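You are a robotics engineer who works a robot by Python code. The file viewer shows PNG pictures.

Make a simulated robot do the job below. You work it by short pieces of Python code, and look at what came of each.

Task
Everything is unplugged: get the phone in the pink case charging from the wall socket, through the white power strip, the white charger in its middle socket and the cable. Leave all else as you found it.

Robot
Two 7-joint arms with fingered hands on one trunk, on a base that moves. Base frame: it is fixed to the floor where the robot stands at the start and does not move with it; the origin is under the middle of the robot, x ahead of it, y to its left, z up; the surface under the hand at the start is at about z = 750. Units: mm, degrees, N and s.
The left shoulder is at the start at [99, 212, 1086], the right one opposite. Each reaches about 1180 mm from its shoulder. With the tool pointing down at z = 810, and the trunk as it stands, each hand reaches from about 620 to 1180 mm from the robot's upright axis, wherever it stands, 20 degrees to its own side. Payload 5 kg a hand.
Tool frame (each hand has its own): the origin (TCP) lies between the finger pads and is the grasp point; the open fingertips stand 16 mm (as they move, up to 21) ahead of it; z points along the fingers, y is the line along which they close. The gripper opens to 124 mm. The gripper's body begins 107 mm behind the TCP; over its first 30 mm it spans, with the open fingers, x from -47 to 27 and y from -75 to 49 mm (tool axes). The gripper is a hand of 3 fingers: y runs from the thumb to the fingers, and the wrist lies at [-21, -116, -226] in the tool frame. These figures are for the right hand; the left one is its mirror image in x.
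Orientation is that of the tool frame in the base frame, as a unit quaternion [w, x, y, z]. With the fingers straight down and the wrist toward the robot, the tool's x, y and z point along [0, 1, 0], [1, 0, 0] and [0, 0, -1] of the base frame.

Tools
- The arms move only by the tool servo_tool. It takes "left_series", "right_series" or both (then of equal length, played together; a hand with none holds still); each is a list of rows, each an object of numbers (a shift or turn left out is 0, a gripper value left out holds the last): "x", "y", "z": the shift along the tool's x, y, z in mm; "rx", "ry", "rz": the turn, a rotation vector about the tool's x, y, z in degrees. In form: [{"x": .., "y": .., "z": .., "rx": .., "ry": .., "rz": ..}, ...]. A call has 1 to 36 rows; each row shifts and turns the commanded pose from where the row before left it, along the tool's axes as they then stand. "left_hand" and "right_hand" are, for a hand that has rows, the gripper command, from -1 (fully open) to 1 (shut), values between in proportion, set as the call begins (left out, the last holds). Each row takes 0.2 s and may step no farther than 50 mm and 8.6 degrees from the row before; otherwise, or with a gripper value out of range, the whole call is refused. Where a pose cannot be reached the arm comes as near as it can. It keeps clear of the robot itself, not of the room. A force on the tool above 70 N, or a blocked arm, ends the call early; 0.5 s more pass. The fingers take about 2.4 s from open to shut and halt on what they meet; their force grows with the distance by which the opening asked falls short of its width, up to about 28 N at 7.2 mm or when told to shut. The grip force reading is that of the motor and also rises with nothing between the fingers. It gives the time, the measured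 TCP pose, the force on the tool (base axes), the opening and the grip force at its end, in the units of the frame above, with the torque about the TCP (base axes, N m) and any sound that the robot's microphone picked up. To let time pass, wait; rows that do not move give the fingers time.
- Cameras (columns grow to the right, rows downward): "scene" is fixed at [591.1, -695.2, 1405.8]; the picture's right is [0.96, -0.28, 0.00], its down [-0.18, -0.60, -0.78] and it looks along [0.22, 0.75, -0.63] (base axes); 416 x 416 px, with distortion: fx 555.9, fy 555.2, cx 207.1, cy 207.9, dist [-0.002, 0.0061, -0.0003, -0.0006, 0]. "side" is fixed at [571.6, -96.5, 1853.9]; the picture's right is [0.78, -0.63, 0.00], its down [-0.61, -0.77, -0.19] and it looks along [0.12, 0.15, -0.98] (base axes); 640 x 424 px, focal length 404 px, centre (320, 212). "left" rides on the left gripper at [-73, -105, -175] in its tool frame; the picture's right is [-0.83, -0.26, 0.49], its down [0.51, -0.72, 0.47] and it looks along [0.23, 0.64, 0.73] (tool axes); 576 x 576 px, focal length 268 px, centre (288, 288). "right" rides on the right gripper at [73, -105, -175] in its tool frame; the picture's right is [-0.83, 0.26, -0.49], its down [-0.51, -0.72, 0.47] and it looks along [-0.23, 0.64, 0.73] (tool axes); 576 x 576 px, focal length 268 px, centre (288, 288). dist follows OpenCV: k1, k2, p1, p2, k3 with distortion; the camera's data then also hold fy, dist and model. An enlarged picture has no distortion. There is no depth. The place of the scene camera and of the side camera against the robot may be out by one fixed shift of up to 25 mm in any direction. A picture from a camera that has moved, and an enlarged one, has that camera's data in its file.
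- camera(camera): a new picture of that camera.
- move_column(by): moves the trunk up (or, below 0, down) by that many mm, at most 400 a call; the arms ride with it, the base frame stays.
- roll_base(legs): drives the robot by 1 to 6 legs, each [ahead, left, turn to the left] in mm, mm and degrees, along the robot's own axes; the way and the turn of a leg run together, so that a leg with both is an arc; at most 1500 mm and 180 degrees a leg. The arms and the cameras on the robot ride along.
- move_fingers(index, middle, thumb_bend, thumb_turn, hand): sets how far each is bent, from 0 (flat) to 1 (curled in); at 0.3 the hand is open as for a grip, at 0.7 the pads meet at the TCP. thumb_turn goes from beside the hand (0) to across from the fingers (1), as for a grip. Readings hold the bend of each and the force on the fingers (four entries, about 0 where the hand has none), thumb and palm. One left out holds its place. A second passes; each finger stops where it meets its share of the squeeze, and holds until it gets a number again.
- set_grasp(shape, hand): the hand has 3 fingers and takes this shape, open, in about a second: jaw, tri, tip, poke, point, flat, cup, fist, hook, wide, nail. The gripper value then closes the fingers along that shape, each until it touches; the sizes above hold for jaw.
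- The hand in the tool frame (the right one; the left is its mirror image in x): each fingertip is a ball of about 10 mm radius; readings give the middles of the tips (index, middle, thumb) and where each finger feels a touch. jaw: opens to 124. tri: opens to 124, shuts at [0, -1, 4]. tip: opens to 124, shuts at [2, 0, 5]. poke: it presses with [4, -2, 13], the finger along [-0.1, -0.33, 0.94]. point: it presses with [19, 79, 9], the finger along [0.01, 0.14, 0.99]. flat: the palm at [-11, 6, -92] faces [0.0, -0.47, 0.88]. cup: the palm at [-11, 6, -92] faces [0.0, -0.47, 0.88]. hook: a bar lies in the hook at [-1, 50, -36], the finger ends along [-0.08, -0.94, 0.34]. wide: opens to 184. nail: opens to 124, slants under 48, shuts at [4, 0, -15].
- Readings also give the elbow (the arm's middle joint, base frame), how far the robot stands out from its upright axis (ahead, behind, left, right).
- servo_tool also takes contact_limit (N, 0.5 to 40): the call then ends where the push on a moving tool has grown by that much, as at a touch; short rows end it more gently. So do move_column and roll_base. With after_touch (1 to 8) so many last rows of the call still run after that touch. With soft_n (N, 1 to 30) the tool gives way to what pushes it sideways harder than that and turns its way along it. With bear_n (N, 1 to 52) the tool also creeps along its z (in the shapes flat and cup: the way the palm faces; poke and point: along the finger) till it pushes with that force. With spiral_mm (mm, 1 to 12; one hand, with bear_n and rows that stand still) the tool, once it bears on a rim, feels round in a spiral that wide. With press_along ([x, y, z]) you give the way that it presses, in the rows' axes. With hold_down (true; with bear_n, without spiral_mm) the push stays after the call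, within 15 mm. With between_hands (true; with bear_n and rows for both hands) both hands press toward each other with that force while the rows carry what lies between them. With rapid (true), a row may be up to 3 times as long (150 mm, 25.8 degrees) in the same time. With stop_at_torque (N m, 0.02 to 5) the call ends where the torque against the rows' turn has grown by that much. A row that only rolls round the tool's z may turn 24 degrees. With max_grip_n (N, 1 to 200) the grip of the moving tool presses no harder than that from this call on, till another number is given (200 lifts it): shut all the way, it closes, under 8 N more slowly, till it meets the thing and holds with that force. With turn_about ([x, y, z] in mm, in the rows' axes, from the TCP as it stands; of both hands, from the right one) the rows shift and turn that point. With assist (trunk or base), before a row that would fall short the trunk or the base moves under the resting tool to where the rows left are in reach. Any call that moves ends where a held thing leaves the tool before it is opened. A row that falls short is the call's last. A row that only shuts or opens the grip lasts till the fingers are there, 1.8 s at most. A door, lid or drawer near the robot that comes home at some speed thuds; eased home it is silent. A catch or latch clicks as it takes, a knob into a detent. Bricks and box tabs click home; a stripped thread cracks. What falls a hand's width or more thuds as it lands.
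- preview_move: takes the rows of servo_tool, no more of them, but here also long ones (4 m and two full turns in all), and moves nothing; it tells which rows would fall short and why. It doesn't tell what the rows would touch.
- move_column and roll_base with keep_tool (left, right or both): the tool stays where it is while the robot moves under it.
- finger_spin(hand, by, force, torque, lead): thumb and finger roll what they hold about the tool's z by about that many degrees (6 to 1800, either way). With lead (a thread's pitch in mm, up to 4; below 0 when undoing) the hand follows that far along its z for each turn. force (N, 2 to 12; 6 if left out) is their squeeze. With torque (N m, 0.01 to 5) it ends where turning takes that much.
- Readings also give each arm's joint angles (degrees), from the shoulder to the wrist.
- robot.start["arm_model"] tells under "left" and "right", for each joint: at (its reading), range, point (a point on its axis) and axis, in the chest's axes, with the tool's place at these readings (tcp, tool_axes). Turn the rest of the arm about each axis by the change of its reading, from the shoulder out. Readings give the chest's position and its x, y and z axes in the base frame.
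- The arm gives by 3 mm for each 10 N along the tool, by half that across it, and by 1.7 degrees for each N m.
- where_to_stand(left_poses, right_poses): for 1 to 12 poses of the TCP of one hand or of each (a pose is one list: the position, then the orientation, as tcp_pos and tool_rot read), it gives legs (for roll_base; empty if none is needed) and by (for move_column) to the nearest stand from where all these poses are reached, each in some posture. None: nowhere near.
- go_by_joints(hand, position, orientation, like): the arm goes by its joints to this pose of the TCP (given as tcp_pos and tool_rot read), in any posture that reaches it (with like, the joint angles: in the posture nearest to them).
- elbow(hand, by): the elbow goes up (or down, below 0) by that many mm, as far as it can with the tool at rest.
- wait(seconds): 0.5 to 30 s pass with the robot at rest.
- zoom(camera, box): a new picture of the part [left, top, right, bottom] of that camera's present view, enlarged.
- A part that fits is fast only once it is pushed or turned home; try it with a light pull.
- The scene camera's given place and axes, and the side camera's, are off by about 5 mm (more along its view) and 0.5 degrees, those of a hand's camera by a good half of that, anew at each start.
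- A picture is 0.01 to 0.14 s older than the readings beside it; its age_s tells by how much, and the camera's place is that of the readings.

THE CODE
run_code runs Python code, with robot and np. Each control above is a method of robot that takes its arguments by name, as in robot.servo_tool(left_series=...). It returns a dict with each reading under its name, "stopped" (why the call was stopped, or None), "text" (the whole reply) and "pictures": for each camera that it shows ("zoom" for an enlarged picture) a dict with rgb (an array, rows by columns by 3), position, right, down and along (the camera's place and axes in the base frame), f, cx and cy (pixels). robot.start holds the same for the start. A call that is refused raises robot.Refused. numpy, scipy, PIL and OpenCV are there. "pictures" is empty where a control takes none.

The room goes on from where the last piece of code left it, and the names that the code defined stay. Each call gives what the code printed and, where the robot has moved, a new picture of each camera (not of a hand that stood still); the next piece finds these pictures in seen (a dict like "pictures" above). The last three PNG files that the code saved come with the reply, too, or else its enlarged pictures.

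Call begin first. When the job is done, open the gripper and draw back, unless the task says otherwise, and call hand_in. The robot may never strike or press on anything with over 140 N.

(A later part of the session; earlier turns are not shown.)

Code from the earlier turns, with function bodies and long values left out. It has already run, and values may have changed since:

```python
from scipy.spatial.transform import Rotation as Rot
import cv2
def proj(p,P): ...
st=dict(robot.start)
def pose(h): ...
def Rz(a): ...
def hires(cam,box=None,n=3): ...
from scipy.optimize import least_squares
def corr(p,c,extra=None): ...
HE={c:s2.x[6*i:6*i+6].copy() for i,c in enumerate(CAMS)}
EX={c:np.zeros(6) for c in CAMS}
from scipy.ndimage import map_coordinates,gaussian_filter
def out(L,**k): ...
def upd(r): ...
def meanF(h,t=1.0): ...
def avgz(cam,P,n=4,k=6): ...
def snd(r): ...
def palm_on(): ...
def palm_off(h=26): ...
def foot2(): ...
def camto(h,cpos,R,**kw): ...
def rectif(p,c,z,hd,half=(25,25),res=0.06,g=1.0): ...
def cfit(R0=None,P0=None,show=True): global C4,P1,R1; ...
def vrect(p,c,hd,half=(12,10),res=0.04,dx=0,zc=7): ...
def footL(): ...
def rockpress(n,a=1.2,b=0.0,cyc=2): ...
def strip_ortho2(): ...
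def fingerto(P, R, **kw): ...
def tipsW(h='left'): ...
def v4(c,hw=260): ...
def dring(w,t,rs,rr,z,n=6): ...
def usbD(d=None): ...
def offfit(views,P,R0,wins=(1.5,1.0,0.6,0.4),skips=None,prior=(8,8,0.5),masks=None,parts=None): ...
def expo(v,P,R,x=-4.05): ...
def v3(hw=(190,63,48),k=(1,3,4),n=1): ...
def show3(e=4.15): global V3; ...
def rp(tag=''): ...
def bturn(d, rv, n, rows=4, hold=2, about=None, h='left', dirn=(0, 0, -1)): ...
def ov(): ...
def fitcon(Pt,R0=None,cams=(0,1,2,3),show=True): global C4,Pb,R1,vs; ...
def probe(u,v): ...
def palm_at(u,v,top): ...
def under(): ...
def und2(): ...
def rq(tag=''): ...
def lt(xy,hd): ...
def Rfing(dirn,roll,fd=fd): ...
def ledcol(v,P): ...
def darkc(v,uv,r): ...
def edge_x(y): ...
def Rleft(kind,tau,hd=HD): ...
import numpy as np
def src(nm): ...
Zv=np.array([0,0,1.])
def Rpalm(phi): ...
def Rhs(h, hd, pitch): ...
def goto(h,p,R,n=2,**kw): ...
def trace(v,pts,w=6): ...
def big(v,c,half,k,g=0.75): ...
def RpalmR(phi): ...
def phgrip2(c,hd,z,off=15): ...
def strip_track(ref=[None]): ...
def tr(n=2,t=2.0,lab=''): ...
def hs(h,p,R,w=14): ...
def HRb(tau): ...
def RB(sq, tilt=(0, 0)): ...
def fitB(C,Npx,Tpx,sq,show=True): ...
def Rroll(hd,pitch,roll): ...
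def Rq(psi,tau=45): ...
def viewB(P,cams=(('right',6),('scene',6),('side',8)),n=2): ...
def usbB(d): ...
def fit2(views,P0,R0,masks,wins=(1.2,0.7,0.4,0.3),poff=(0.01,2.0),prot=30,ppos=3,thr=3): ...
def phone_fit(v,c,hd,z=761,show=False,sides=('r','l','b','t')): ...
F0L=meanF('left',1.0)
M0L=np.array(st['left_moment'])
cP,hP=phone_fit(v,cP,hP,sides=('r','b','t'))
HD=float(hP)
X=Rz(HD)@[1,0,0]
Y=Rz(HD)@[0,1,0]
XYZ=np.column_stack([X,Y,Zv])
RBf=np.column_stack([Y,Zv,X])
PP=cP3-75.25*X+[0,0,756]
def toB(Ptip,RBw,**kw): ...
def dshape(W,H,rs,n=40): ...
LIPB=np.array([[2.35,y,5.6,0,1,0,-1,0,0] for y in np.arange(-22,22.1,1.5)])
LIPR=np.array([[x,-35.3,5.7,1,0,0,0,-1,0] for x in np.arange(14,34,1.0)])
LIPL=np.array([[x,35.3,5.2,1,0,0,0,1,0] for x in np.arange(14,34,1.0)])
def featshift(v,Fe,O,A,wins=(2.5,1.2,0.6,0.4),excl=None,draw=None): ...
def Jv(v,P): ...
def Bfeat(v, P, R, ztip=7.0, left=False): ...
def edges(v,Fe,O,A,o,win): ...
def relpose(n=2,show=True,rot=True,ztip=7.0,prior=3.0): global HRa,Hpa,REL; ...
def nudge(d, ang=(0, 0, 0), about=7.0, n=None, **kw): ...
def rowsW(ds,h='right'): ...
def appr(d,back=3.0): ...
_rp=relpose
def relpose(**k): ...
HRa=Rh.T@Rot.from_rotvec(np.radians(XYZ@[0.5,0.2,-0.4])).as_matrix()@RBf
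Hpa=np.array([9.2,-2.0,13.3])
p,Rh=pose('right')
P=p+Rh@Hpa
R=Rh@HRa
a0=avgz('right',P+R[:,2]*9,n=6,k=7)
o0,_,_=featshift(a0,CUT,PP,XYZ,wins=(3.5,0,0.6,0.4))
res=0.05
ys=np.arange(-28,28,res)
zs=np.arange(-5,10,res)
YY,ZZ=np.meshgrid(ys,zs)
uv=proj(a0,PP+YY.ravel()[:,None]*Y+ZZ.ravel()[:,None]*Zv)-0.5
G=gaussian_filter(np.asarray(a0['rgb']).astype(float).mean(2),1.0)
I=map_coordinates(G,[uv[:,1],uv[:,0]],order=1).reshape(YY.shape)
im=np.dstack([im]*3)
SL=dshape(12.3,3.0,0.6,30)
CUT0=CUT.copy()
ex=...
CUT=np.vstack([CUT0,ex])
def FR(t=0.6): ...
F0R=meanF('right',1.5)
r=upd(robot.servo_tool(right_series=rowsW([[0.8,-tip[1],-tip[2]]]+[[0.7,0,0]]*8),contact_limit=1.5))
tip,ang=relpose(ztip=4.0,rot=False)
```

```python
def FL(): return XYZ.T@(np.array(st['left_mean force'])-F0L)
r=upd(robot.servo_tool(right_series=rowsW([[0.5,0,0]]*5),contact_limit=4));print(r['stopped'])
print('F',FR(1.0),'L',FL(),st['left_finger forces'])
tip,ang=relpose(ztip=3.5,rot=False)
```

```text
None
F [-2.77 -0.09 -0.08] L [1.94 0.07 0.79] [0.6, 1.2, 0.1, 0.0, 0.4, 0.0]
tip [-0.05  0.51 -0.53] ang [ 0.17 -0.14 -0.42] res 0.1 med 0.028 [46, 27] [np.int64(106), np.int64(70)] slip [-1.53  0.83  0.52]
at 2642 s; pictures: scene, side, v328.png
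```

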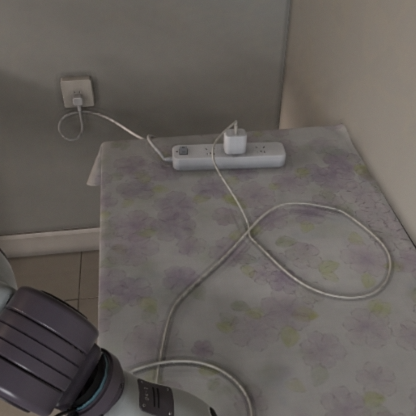

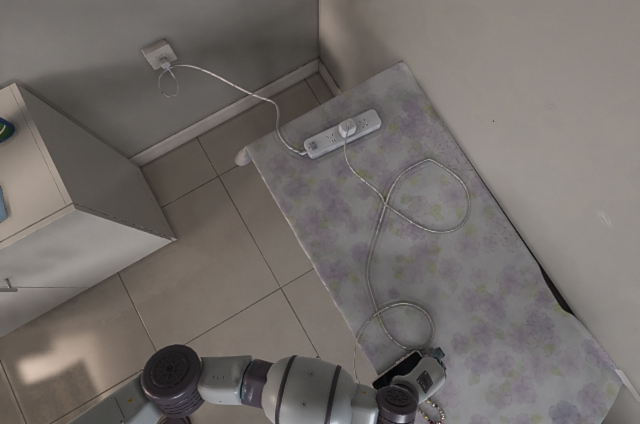

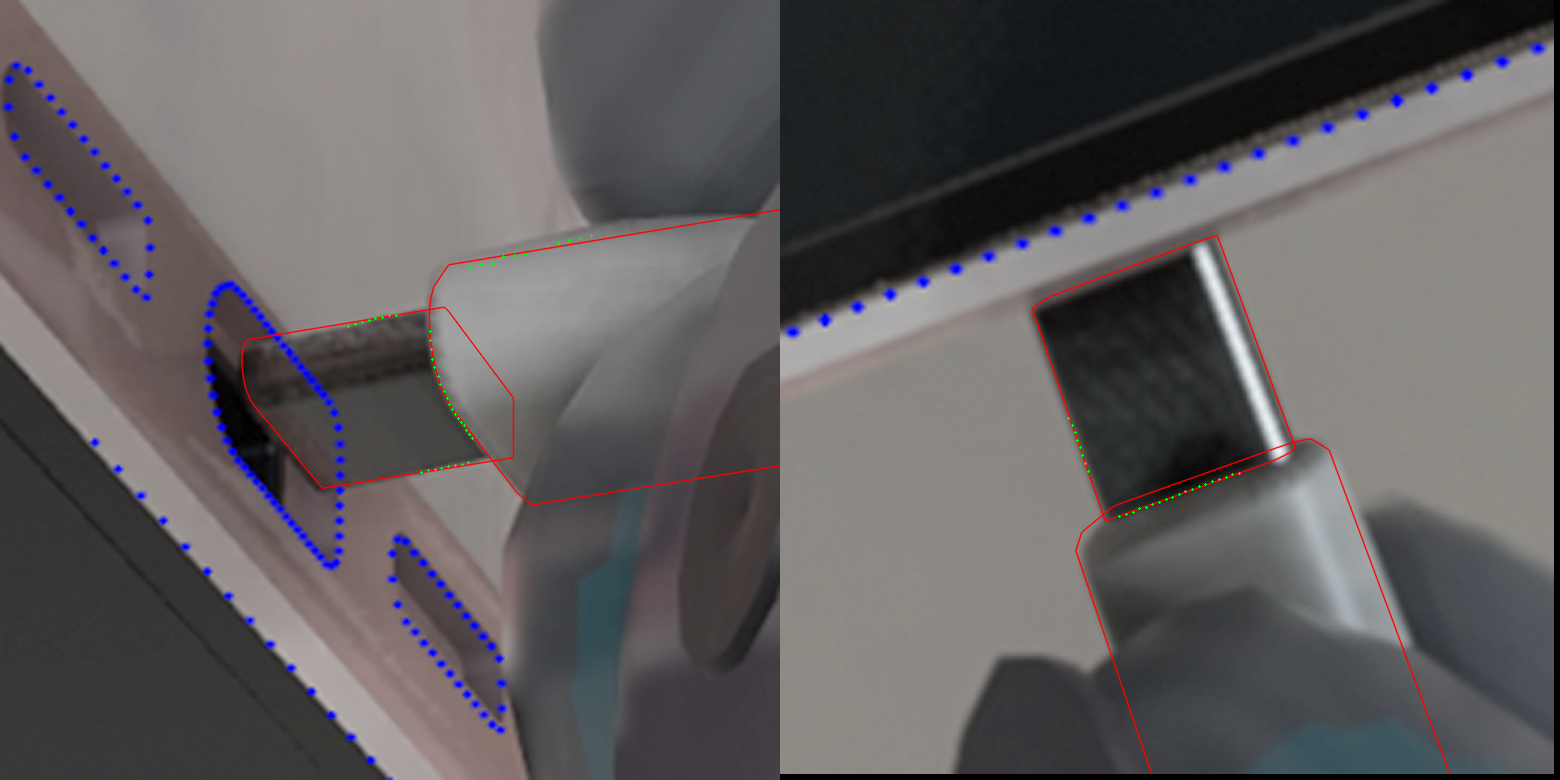

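```python
nudge([-3.5,0,0]);print('F',FR(),'L',FL(),st['left_finger forces'])
for i in range(5):
    upd(robot.servo_tool(left_series=rowsW([[0.2,0,-0.5]]*2,'left')));FR();print('L',FL(),st['left_finger forces'],np.round(np.array(st['left_moment'])-M0L,2))
    if st['left_finger forces'][4]>3.5 or FL()[2]>9: break
tip,ang=relpose();print(strip_track())
```

```text
F [ 0.33  0.17 -0.35] L [0.53 0.14 1.22] [0.0, 0.2, 0.0, 0.0, 0.6, 0.1]
L [ 0.5  -0.13  0.92] [0.0, 0.5, 0.1, 0.0, 0.1, 0.0] [-0.02 -0.01 -0.01]
L [0.16 0.23 2.01] [0.0, 1.5, 0.0, 0.0, 0.3, 0.0] [ 0.   -0.08  0.04]
L [-0.53  0.54  4.05] [0.1, 2.2, 0.1, 0.0, 1.4, 0.0] [0.03 0.   0.02]
L [0.1  0.11 6.06] [0.1, 4.4, 0.1, 0.0, 1.4, 0.0] [ 0.07 -0.15  0.  ]
L [-1.07  0.45  7.02] [0.0, 3.8, 0.0, 0.0, 3.0, 0.0] [0.08 0.01 0.02]
tip [-2.05  0.63  0.23] ang [ 0.   -1.19 -0.54] res 0.08 med 0.033 [105, 70] [np.int64(118), np.int64(70)] slip [ 0.88 -0.88 -1.11]
[907.42 187.75 -11.42   0.51]
at 2650 s; pictures: scene, right, side, v329.png
```

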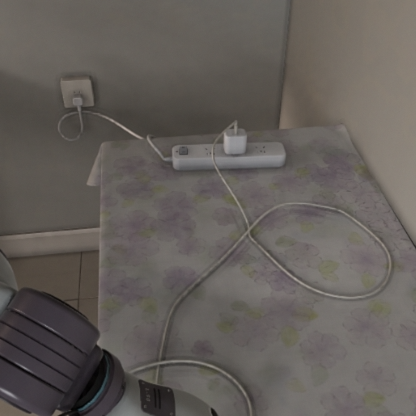

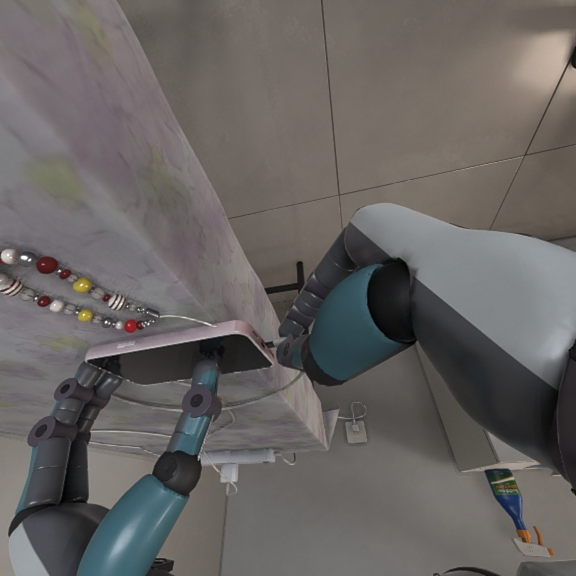

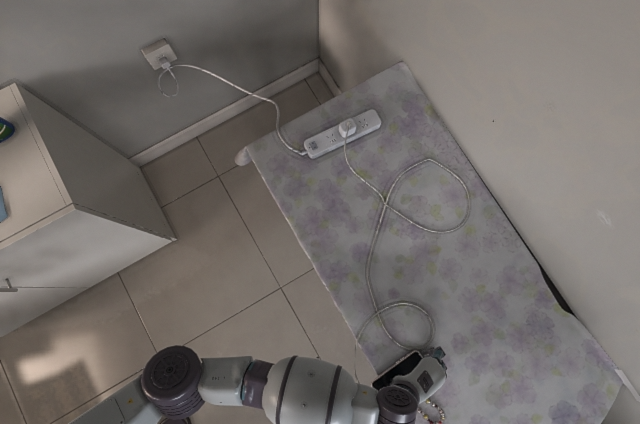

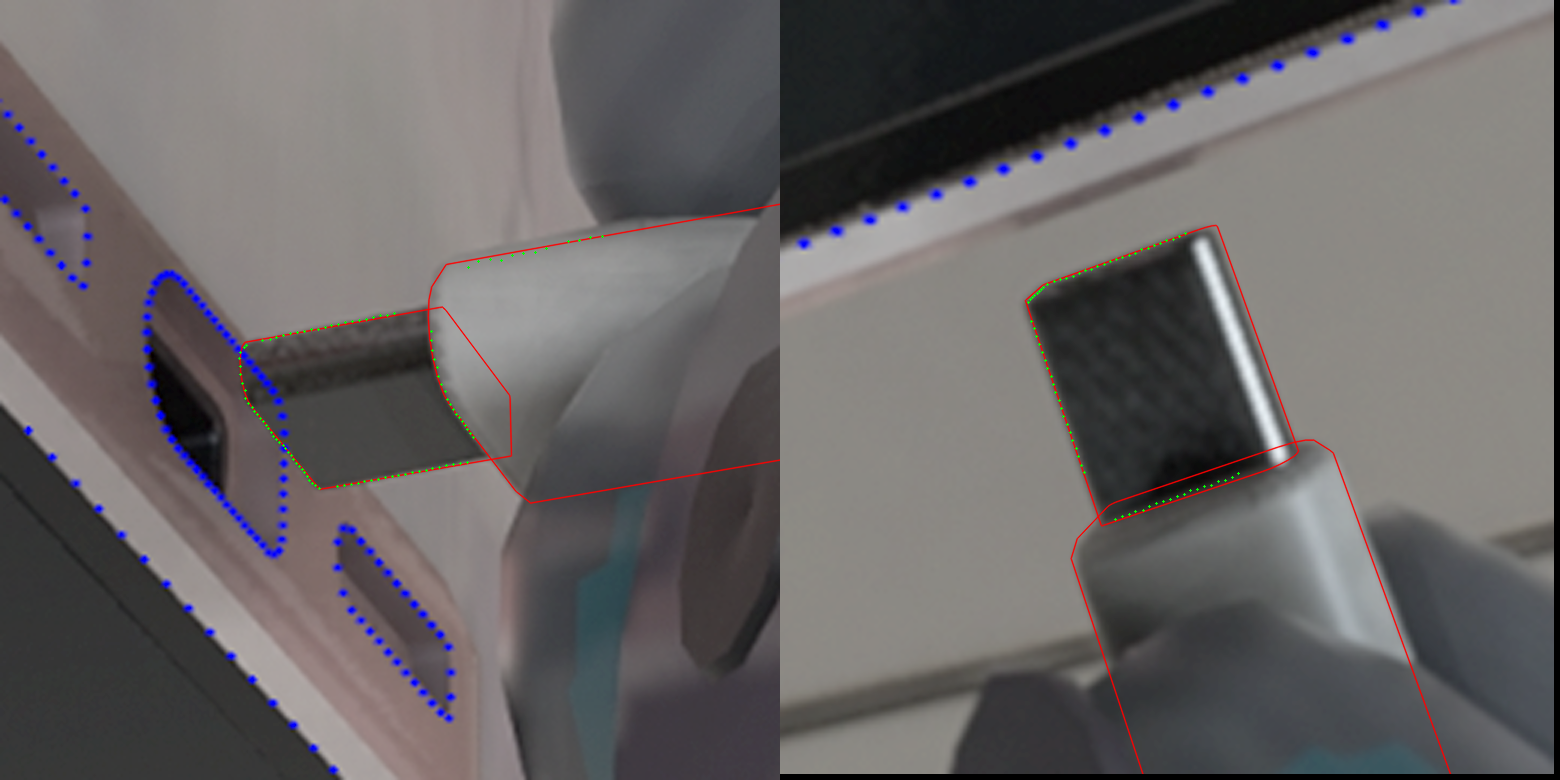

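```python
b=avgz('left',PP+X*14,n=4,k=3.2)
o,_,_=featshift(b,np.vstack([LIPB,LIPR,LIPL]),PP,XYZ,wins=(3.5,0,0.6,0.4))
for nm,Fe in (('B',LIPB),('R',LIPR),('L',LIPL)):
    F_,q,nn,s=edges(b,Fe,PP,XYZ,o,1.2);d=((q-proj(b,PP+F_[:,:3]@XYZ.T)-o)*nn).sum(1)/s;print(nm,len(d),np.round(d[::3],2))
b2=dict(b,cx=b['cx']+o[0],cy=b['cy']+o[1])
im=rectif(b2,PP+X*15,PP[2]+5.7,HD,half=(22,45),res=0.06,g=1.6)
for y in (-38,-35.3,0,35.3,38): im[::6,int((45-y)/0.06)]=(255,0,0)
out([im]);print(XYZ.T@(np.array(b['position'])-PP))
```

```text
B 30 [ 0.1   0.1   0.06  0.06 -0.02 -0.02 -0.02 -0.06 -0.06 -0.06]
R 20 [-0.06 -0.02  0.02  0.02  0.02 -0.02  0.02]
L 20 [ 0.02  0.06 -0.02  0.02 -0.02 -0.02 -0.06]
[ 17.01 -75.63 198.42]
at 2650 s; pictures: v330.png
```

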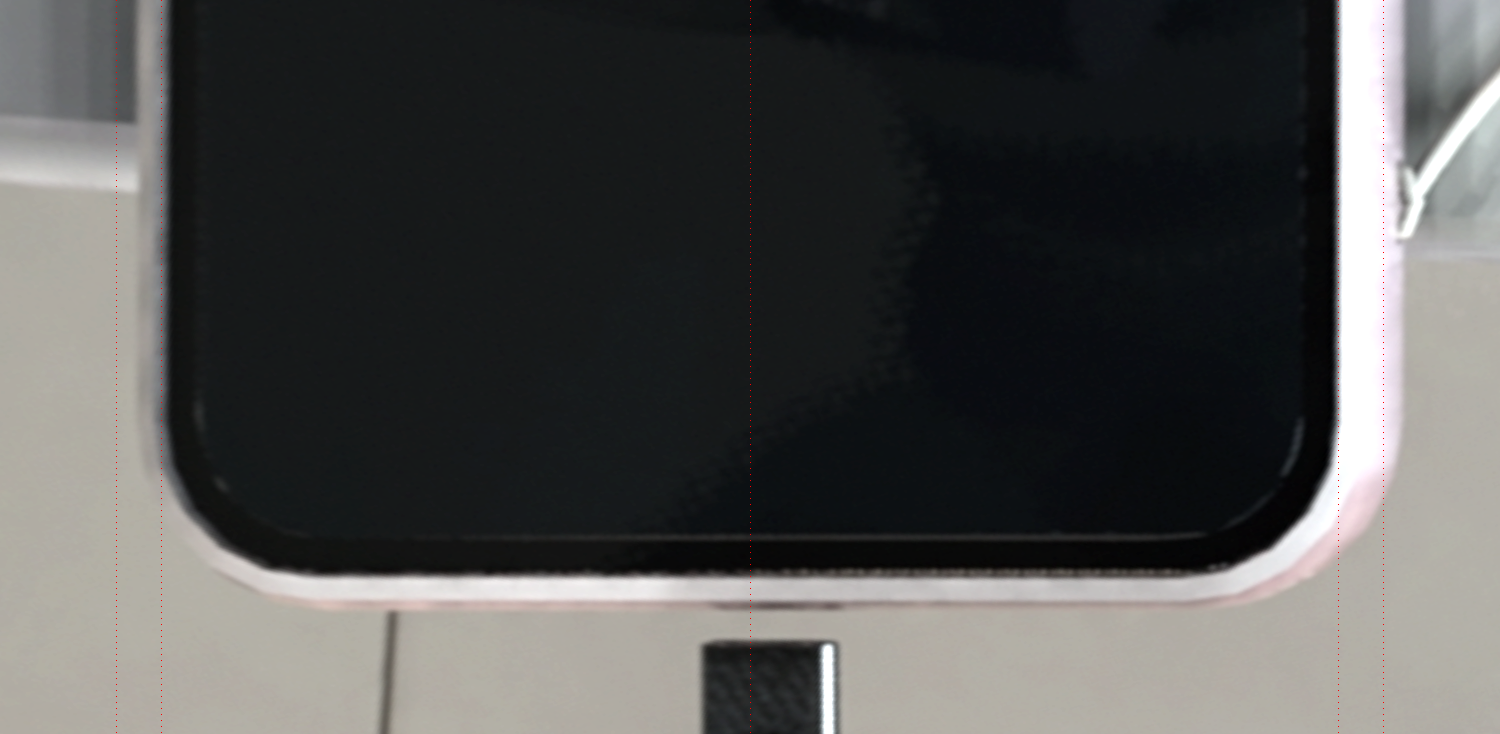

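```python
def loop(r_=0.5,n=10,ph=0):
    t=ph+np.linspace(0,2*np.pi,n+1);pts=np.vstack([[0,0],np.c_[r_*np.cos(t),r_*np.sin(t)],[0,0]]);d=np.diff(pts,axis=0);return [[0,a,b] for a,b in d]
def meas(show=False,z=3.5):
    F=FR(0.6);print('F',np.round(F,1),'L',np.round(FL(),1),end=' ');tip,ang=relpose(ztip=z,rot=False,show=show,n=1);return F,tip
tip,ang=REL
upd(robot.servo_tool(right_series=rowsW([[0.6,-tip[1],-tip[2]]]+[[0.6,0,0]]*5)));F,tip=meas()
for i in range(7):
    if tip[0]>0.7: break
    dx=np.clip((2.2+F[0])/1.5,-0.8,0.8)
    upd(robot.servo_tool(right_series=rowsW([[dx,-tip[1]*0.8,-tip[2]*0.8]]+(loop(0.45,8,i) if i%2 else [[0,0,0]]))));F,tip=meas()
meas(show=True);print(strip_track())
```

```text
F [-1.8 -0.2 -1.3] L [-0.3 -0.   7.3] tip [-0.04 -0.25 -0.19] ang [ 0.12 -1.15 -0.44] res 0.12 med 0.03 [44, 27] [np.int64(103), np.int64(70)] slip [-0.93 -0.04 -0.75]
F [-1.4  0.1 -1.4] L [-0.4  0.3  7.7] tip [-0.05 -0.2  -0.17] ang [ 0.12 -1.15 -0.44] res 0.07 med 0.035 [45, 27] [np.int64(105), np.int64(70)] slip [ 0.09 -0.07 -0.08]
F [-1.3  0.2 -0. ] L [ 0.8 -0.5  6.7] tip [ 0.08  0.07 -0.43] ang [ 0.02 -1.11 -0.61] res 0.05 med 0.026 [44, 27] [np.int64(106), np.int64(55)] slip [0.95 0.89 2.31]
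F [-0.8  0.4 -1.5] L [0.2 0.  7.7] tip [ 0.13  0.18 -0.39] ang [ 0.06 -1.03 -0.54] res 0.09 med 0.033 [46, 27] [np.int64(101), np.int64(50)] slip [-0.08 -0.09 -0.24]
F [-2.5  0.2 -1.4] L [ 1.3 -0.9  7.1] tip [ 3.46  1.68 -2.34] ang [ 0.13 -1.07 -0.52] res 3.39 med 0.02 [43, 27] [np.int64(106), np.int64(26)] slip [ 0.62 -1.18 -1.88]
F [-2.4 -0.4 -0.6] L [ 1.3 -0.2  6.8] tip [ 3.5   2.27 -2.6 ] ang [ 0.13 -1.07 -0.52] res 3.18 med 0.019 [40, 27] [np.int64(106), np.int64(24)] slip [-0.35 -0.2  -0.63]
[907.42 187.75 -11.42   0.51]
at 2662 s; pictures: scene, right, side, v331.png
```

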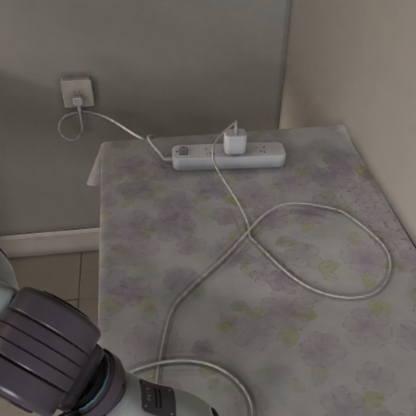

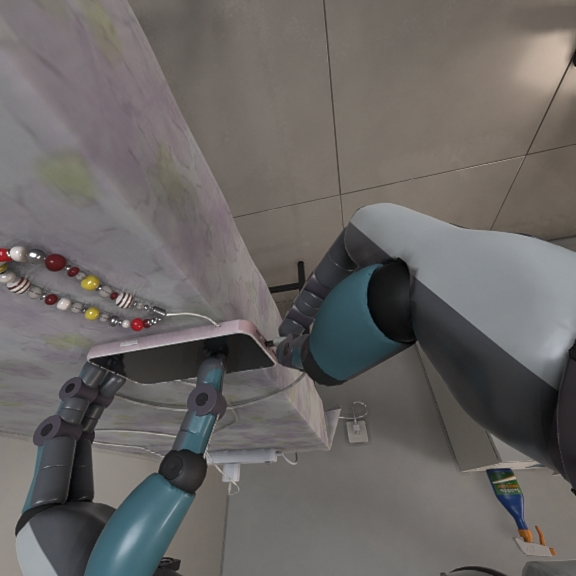

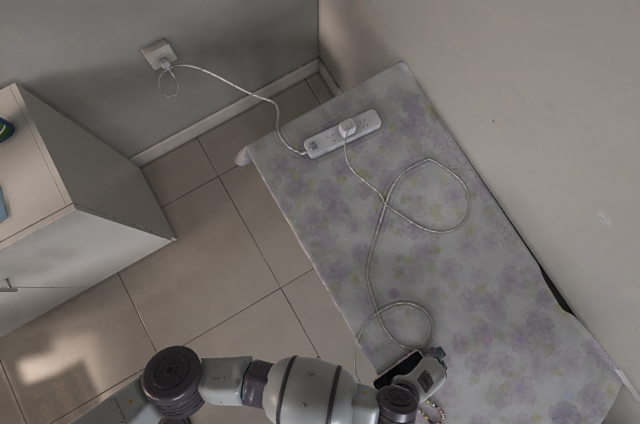

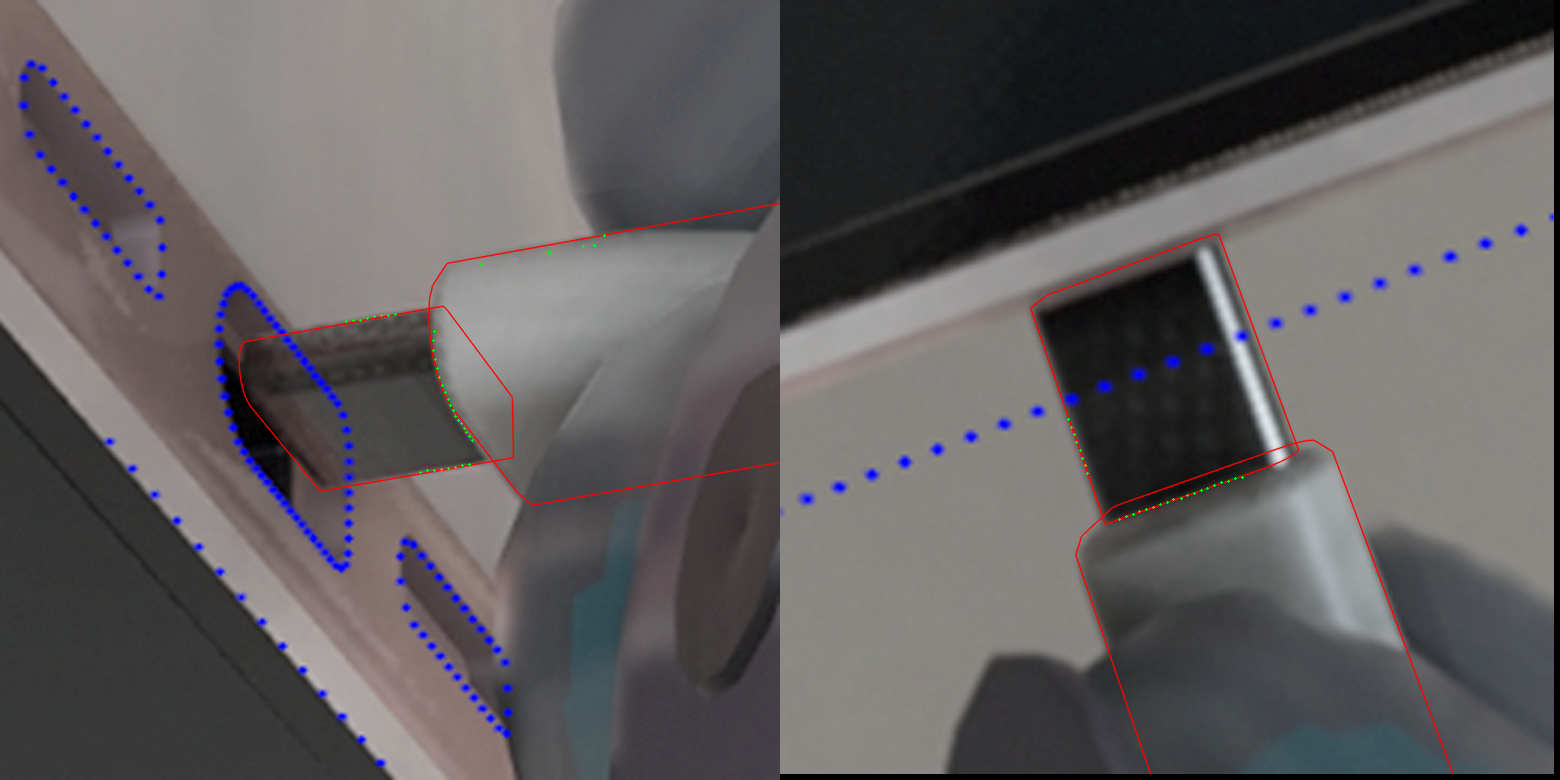

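```python
def setphone(c,hd):
    global HD,X,Y,XYZ,RBf,PP,cP,hP
    cP,hP=c,hd;HD=float(hd);X=Rz(HD)@[1,0,0];Y=Rz(HD)@[0,1,0];XYZ=np.column_stack([X,Y,Zv]);RBf=np.column_stack([Y,Zv,X]);PP=np.r_[c,0]-75.25*X+[0,0,755.7]
def refit():
    v=corr(hires('left',[192,192,576,576],n=1),HE['left'],EX['left']);c,h=phone_fit(v,cP+2*X[:2],hP,sides=('r','b','t'));c,h=phone_fit(v,c,h,sides=('r','b','t','l'));setphone(c,h)
refit()
def relpose(**k):
    global PP
    upd(robot.camera(camera='right'))
    b=avgz('left',PP+X*4,n=1,k=3.6);o,_,n_=featshift(b,np.vstack([LIPB,LIPR,LIPL]),PP,XYZ,wins=(3.5,0,0.6,0.4))
    if n_>55: PP=PP+np.r_[np.linalg.solve(Jv(b,PP)[:,:2],o),0]
    return _rp(**k)
F,tip=meas(show=True);print(st['left_finger forces'],PP)
```

```text
phone [ 615.38 -407.46   -5.06   35.3    72.86] n 78 med 0.05
phone [ 615.37 -407.44   -5.06   35.32   72.85] n 92 med 0.061
F [-2.2  0.  -0.5] L [1.1 0.2 7. ] tip [ 0.04 -0.63  0.05] ang [ 0.14 -1.07  0.08] res 0.16 med 0.029 [38, 27] [np.int64(99), np.int64(50)] slip [-0.06  0.01 -0.02]
[0.0, 4.3, 0.0, 0.1, 2.8, 0.1] [ 540.41 -400.81  755.7 ]
at 2662 s; pictures: scene, side, v332.png
```

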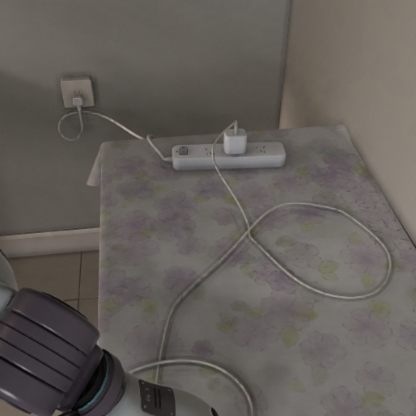

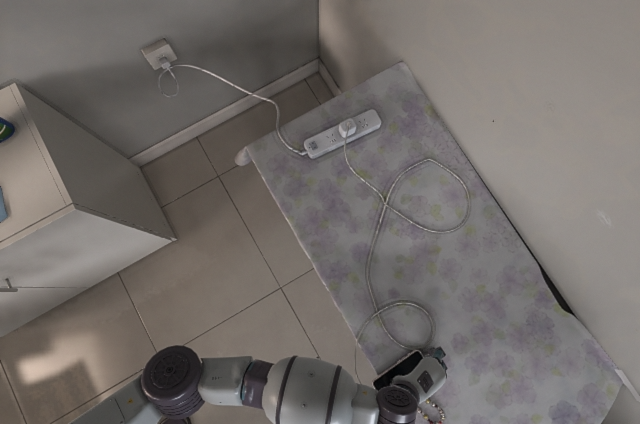

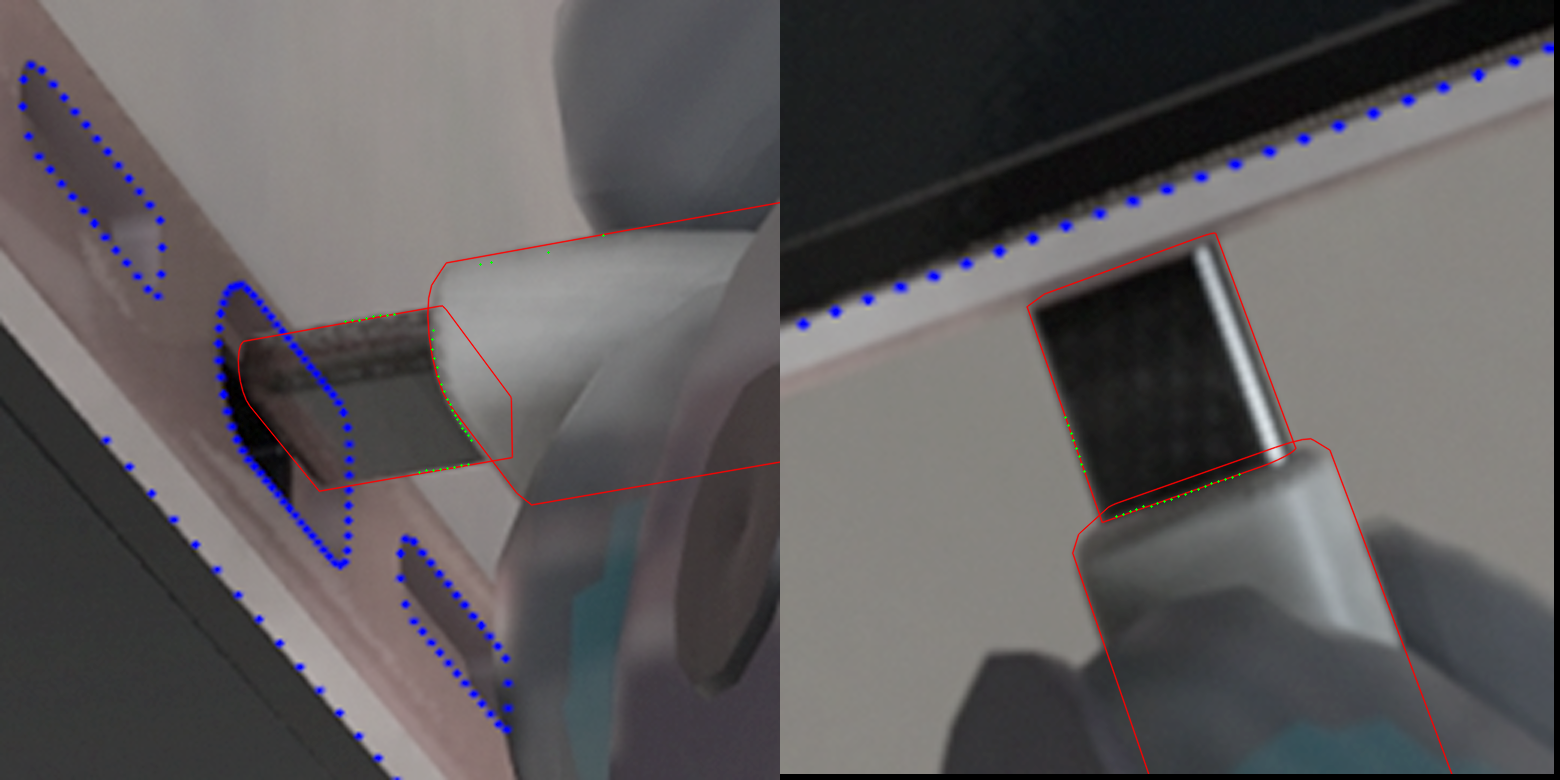

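```python
b=avgz('left',PP+X*4,n=2,k=3.6);D=np.ascontiguousarray(b['rgb']).copy()
o,m,n_=featshift(b,np.vstack([LIPB,LIPR,LIPL]),PP,XYZ,wins=(3.5,0,0.6,0.4),draw=D);print(o,m,n_)
for nm,Fe in (('B',LIPB),('R',LIPR),('L',LIPL)):
    F_,q,nn,s=edges(b,Fe,PP,XYZ,o,1.5);d=((q-proj(b,PP+F_[:,:3]@XYZ.T)-o)*nn).sum(1)/s;print(nm,len(d),np.round(d[::3],2))
out([cv2.resize(D,None,fx=2,fy=2,interpolation=cv2.INTER_CUBIC)],gain=1.5);print(XYZ.T@(np.array(b['position'])-PP))
```

```text
[-4.15 11.26] 0.055112129547782364 50
B 30 [ 0.09  0.12  0.09  0.09  0.05 -0.02 -0.05 -0.05 -0.09 -0.09]
R 20 [0.47 0.5  0.53 0.53 0.57 0.57 0.6 ]
L 20 [ 0.05  0.05  0.05 -0.02 -0.02 -0.05 -0.05]
[ 12.85 -75.41 198.62]
at 2662 s; pictures: v333.png
```

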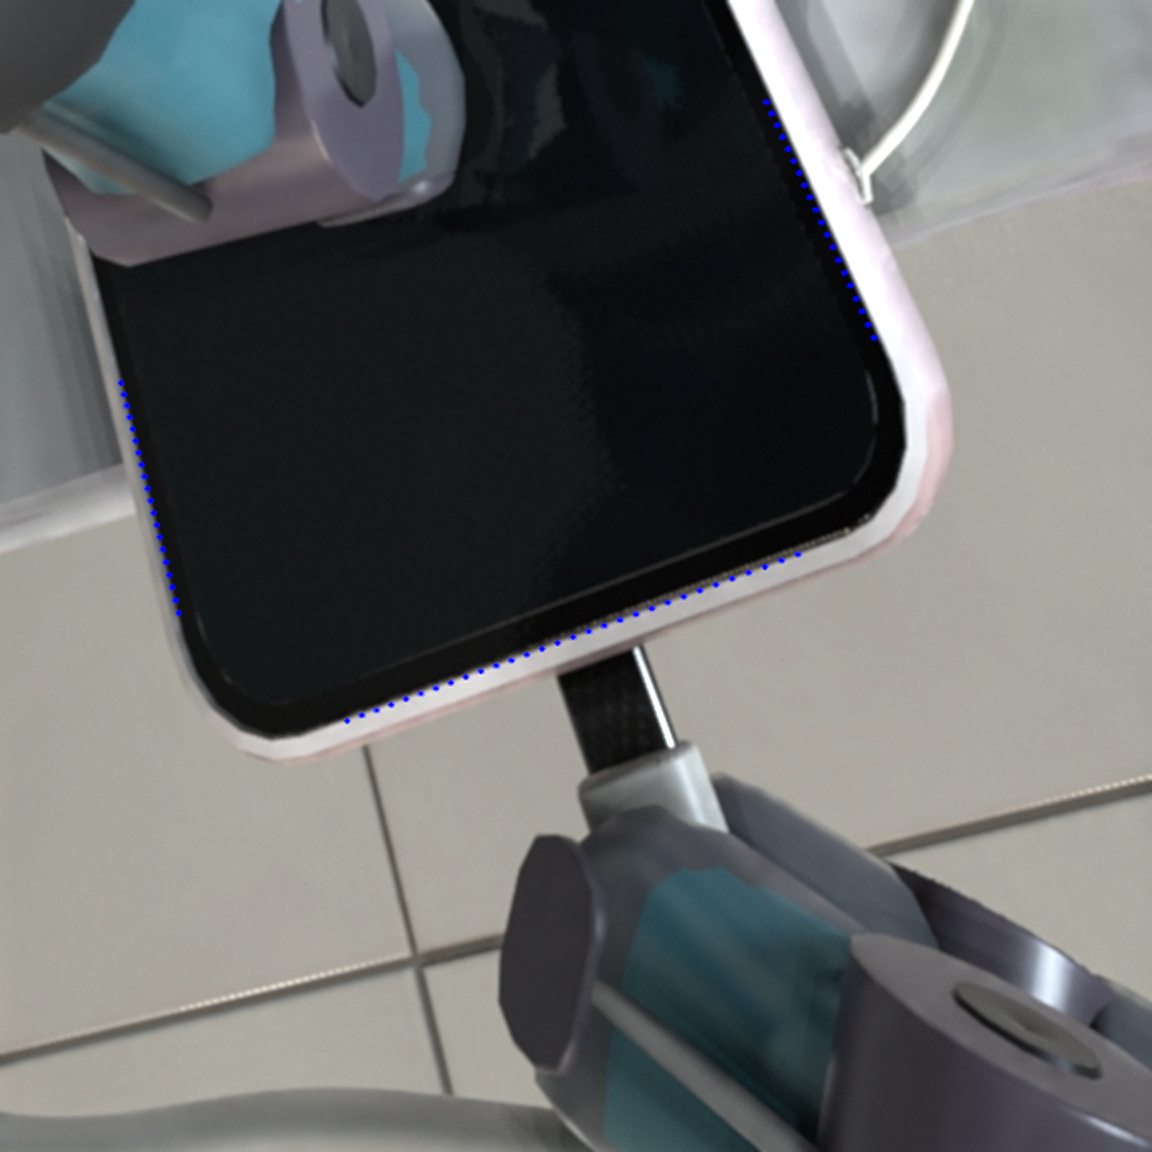

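```python
_fs=featshift
def featshift(v,Fe,O,A,wins=(2.5,1.2,0.6,0.4),excl=None,draw=None):
    o,m,n=_fs(v,Fe,O,A,wins,excl,None if (v.get('cam')=='left' and len(Fe)==70) else draw)
    if v.get('cam')=='left' and len(Fe)==70:
        F_,q,nn,s=edges(v,Fe,O,A,o,1.1);u0=proj(v,O+F_[:,:3]@A.T);c=proj(v,O);d=((q-u0-o)*nn).sum(1)
        M=np.c_[nn,((u0-c)*nn).sum(1)/100];r=least_squares(lambda x:M@x-d,np.zeros(3),loss='soft_l1',f_scale=0.15*s);o=o+r.x[:2];n=len(d);m=np.median(abs(r.fun))/s
        if draw is not None:
            for w in q: cv2.circle(draw,(int(w[0]*16),int(w[1]*16)),12,(0,0,255),-1,cv2.LINE_AA,4)
    return o,m,n
F,tip=meas()
nudge([-5,0,0]);tip,ang=relpose(show=False)
nudge([0,0,0],np.array([0,-7.5,-10.5])-ang);upd(robot.wait(seconds=0.5))
tip,ang=relpose();print(st['right_joint angles'],st['right_width']);F0R=meanF('right',1.5);print(F0R)
```

```text
F [-2.3 -0.3 -0.7] L [ 0.9 -0.5  6.9] tip [ 0.08 -0.29 -0.1 ] ang [ 0.14 -1.07  0.08] res 0.02 med 0.02 [35, 27] [np.int64(99), 54] slip [ 0.09 -0.08 -0.08]
tip [-3.9  -0.97  0.69] ang [ 0.17  0.34 -0.67] res 0.0 med 0.029 [106, 66] [np.int64(119), 70] slip [-1.11  1.42  1.9 ]
tip [-3.89 -0.76  1.4 ] ang [ 0.34 -7.7  -9.41] res 0.02 med 0.026 [106, 49] [np.int64(109), 70] slip [ 0.58 -0.73 -0.74]
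[98.8, 54.9, -94.0, 109.7, 26.1, -25.5, -115.0] 0.3
[-0.09  0.16 -0.17]
at 2668 s; pictures: scene, right, side, v334.png
```

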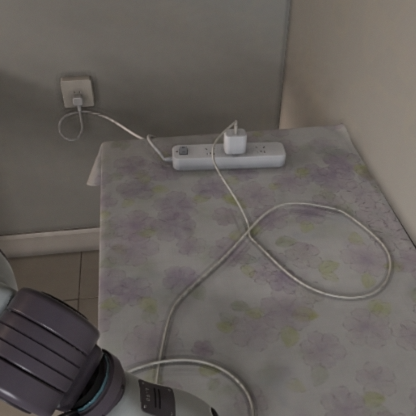

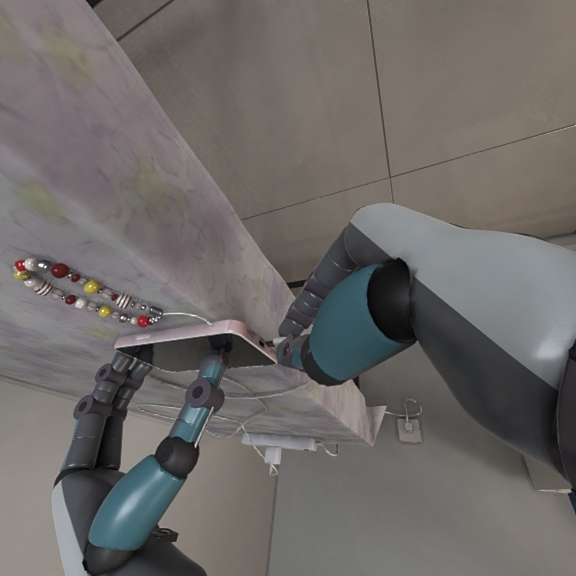

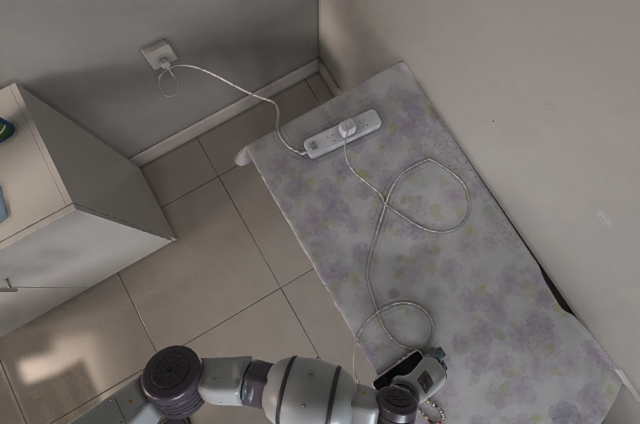

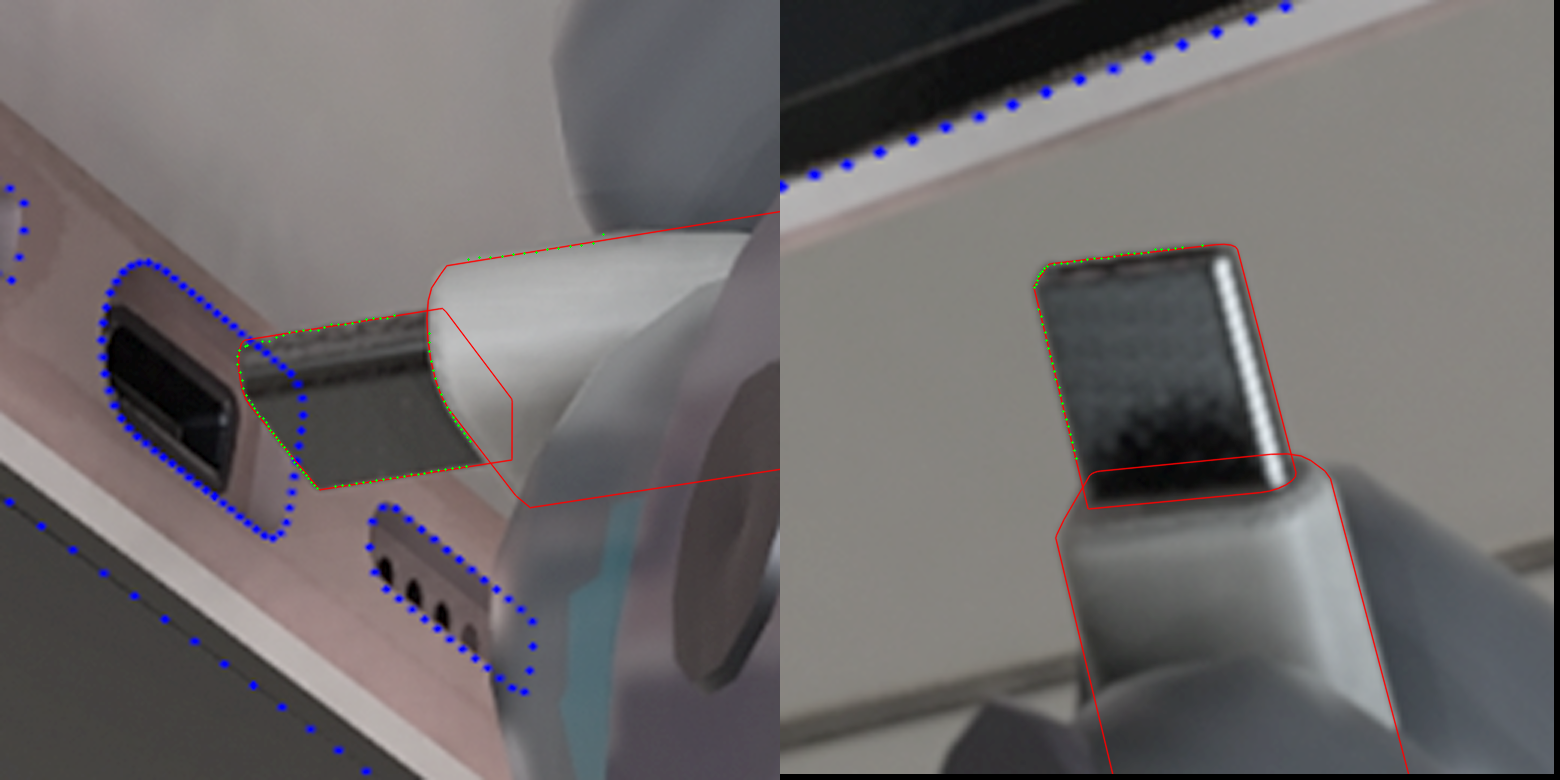

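```python
CUT=np.vstack([CUT0,ex[:60]])
upd(robot.servo_tool(right_series=rowsW([[0.8,-0.6-tip[1],0.8-tip[2]]]+[[0.7,0,0]]*5)));F,tip=meas(z=4.5)
for i in range(5):
    dx=np.clip((2.2+F[0])/1.5,-0.8,0.9)
    upd(robot.servo_tool(right_series=rowsW([[dx/2,0,-0.3]]*2)));F,tip=meas(z=4.5)
    if F[2]>1.5 or tip[2]<-0.6: break
meas(show=True,z=4.5)
```

```text
F [-0.7 -0.3 -1.3] L [ 0.1 -0.1  7.2] tip [-1.   -0.23  0.15] ang [ 0.25 -7.75 -9.29] res 0.29 med 0.027 [55, 31] [np.int64(79), 70] slip [-0.28 -0.41 -1.2 ]
F [-1.2  0.   0.8] L [ 0.5 -0.   7. ] tip [-0.42 -0.31 -0.09] ang [ 0.34 -7.7  -9.41] res 0.31 med 0.031 [54, 31] [np.int64(81), 70] slip [-0.1   1.3   2.43]
F [-2.3 -0.   1.1] L [ 1.8 -0.5  7. ] tip [-0.19 -0.28 -0.29] ang [ 0.41 -7.73 -9.38] res 0.24 med 0.027 [52, 31] [np.int64(77), 70] slip [ 0.33 -0.91 -1.46]
F [-2.5  0.1  1.5] L [ 2.3 -0.3  6.9] tip [-0.15 -0.21 -0.31] ang [ 0.32 -7.78 -9.34] res 0.21 med 0.029 [53, 31] [np.int64(79), 70] slip [ 0.02 -0.05 -0.08]
F [-0.2 -0.4  2. ] L [ 1.  -0.1  6.4] tip [-0.25 -0.08 -0.53] ang [ 0.45 -7.83 -9.5 ] res 0.23 med 0.032 [44, 31] [np.int64(76), 70] slip [0.99 0.06 1.37]
F [-0.4 -0.4  1.8] L [ 1.2 -0.   7.1] tip [ 0.23  0.19 -0.83] ang [ 0.45 -7.83 -9.5 ] res 0.19 med 0.045 [44, 31] [np.int64(76), 70] slip [0.05 0.01 0.1 ]
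at 2677 s; pictures: scene, right, side, v335.png
```

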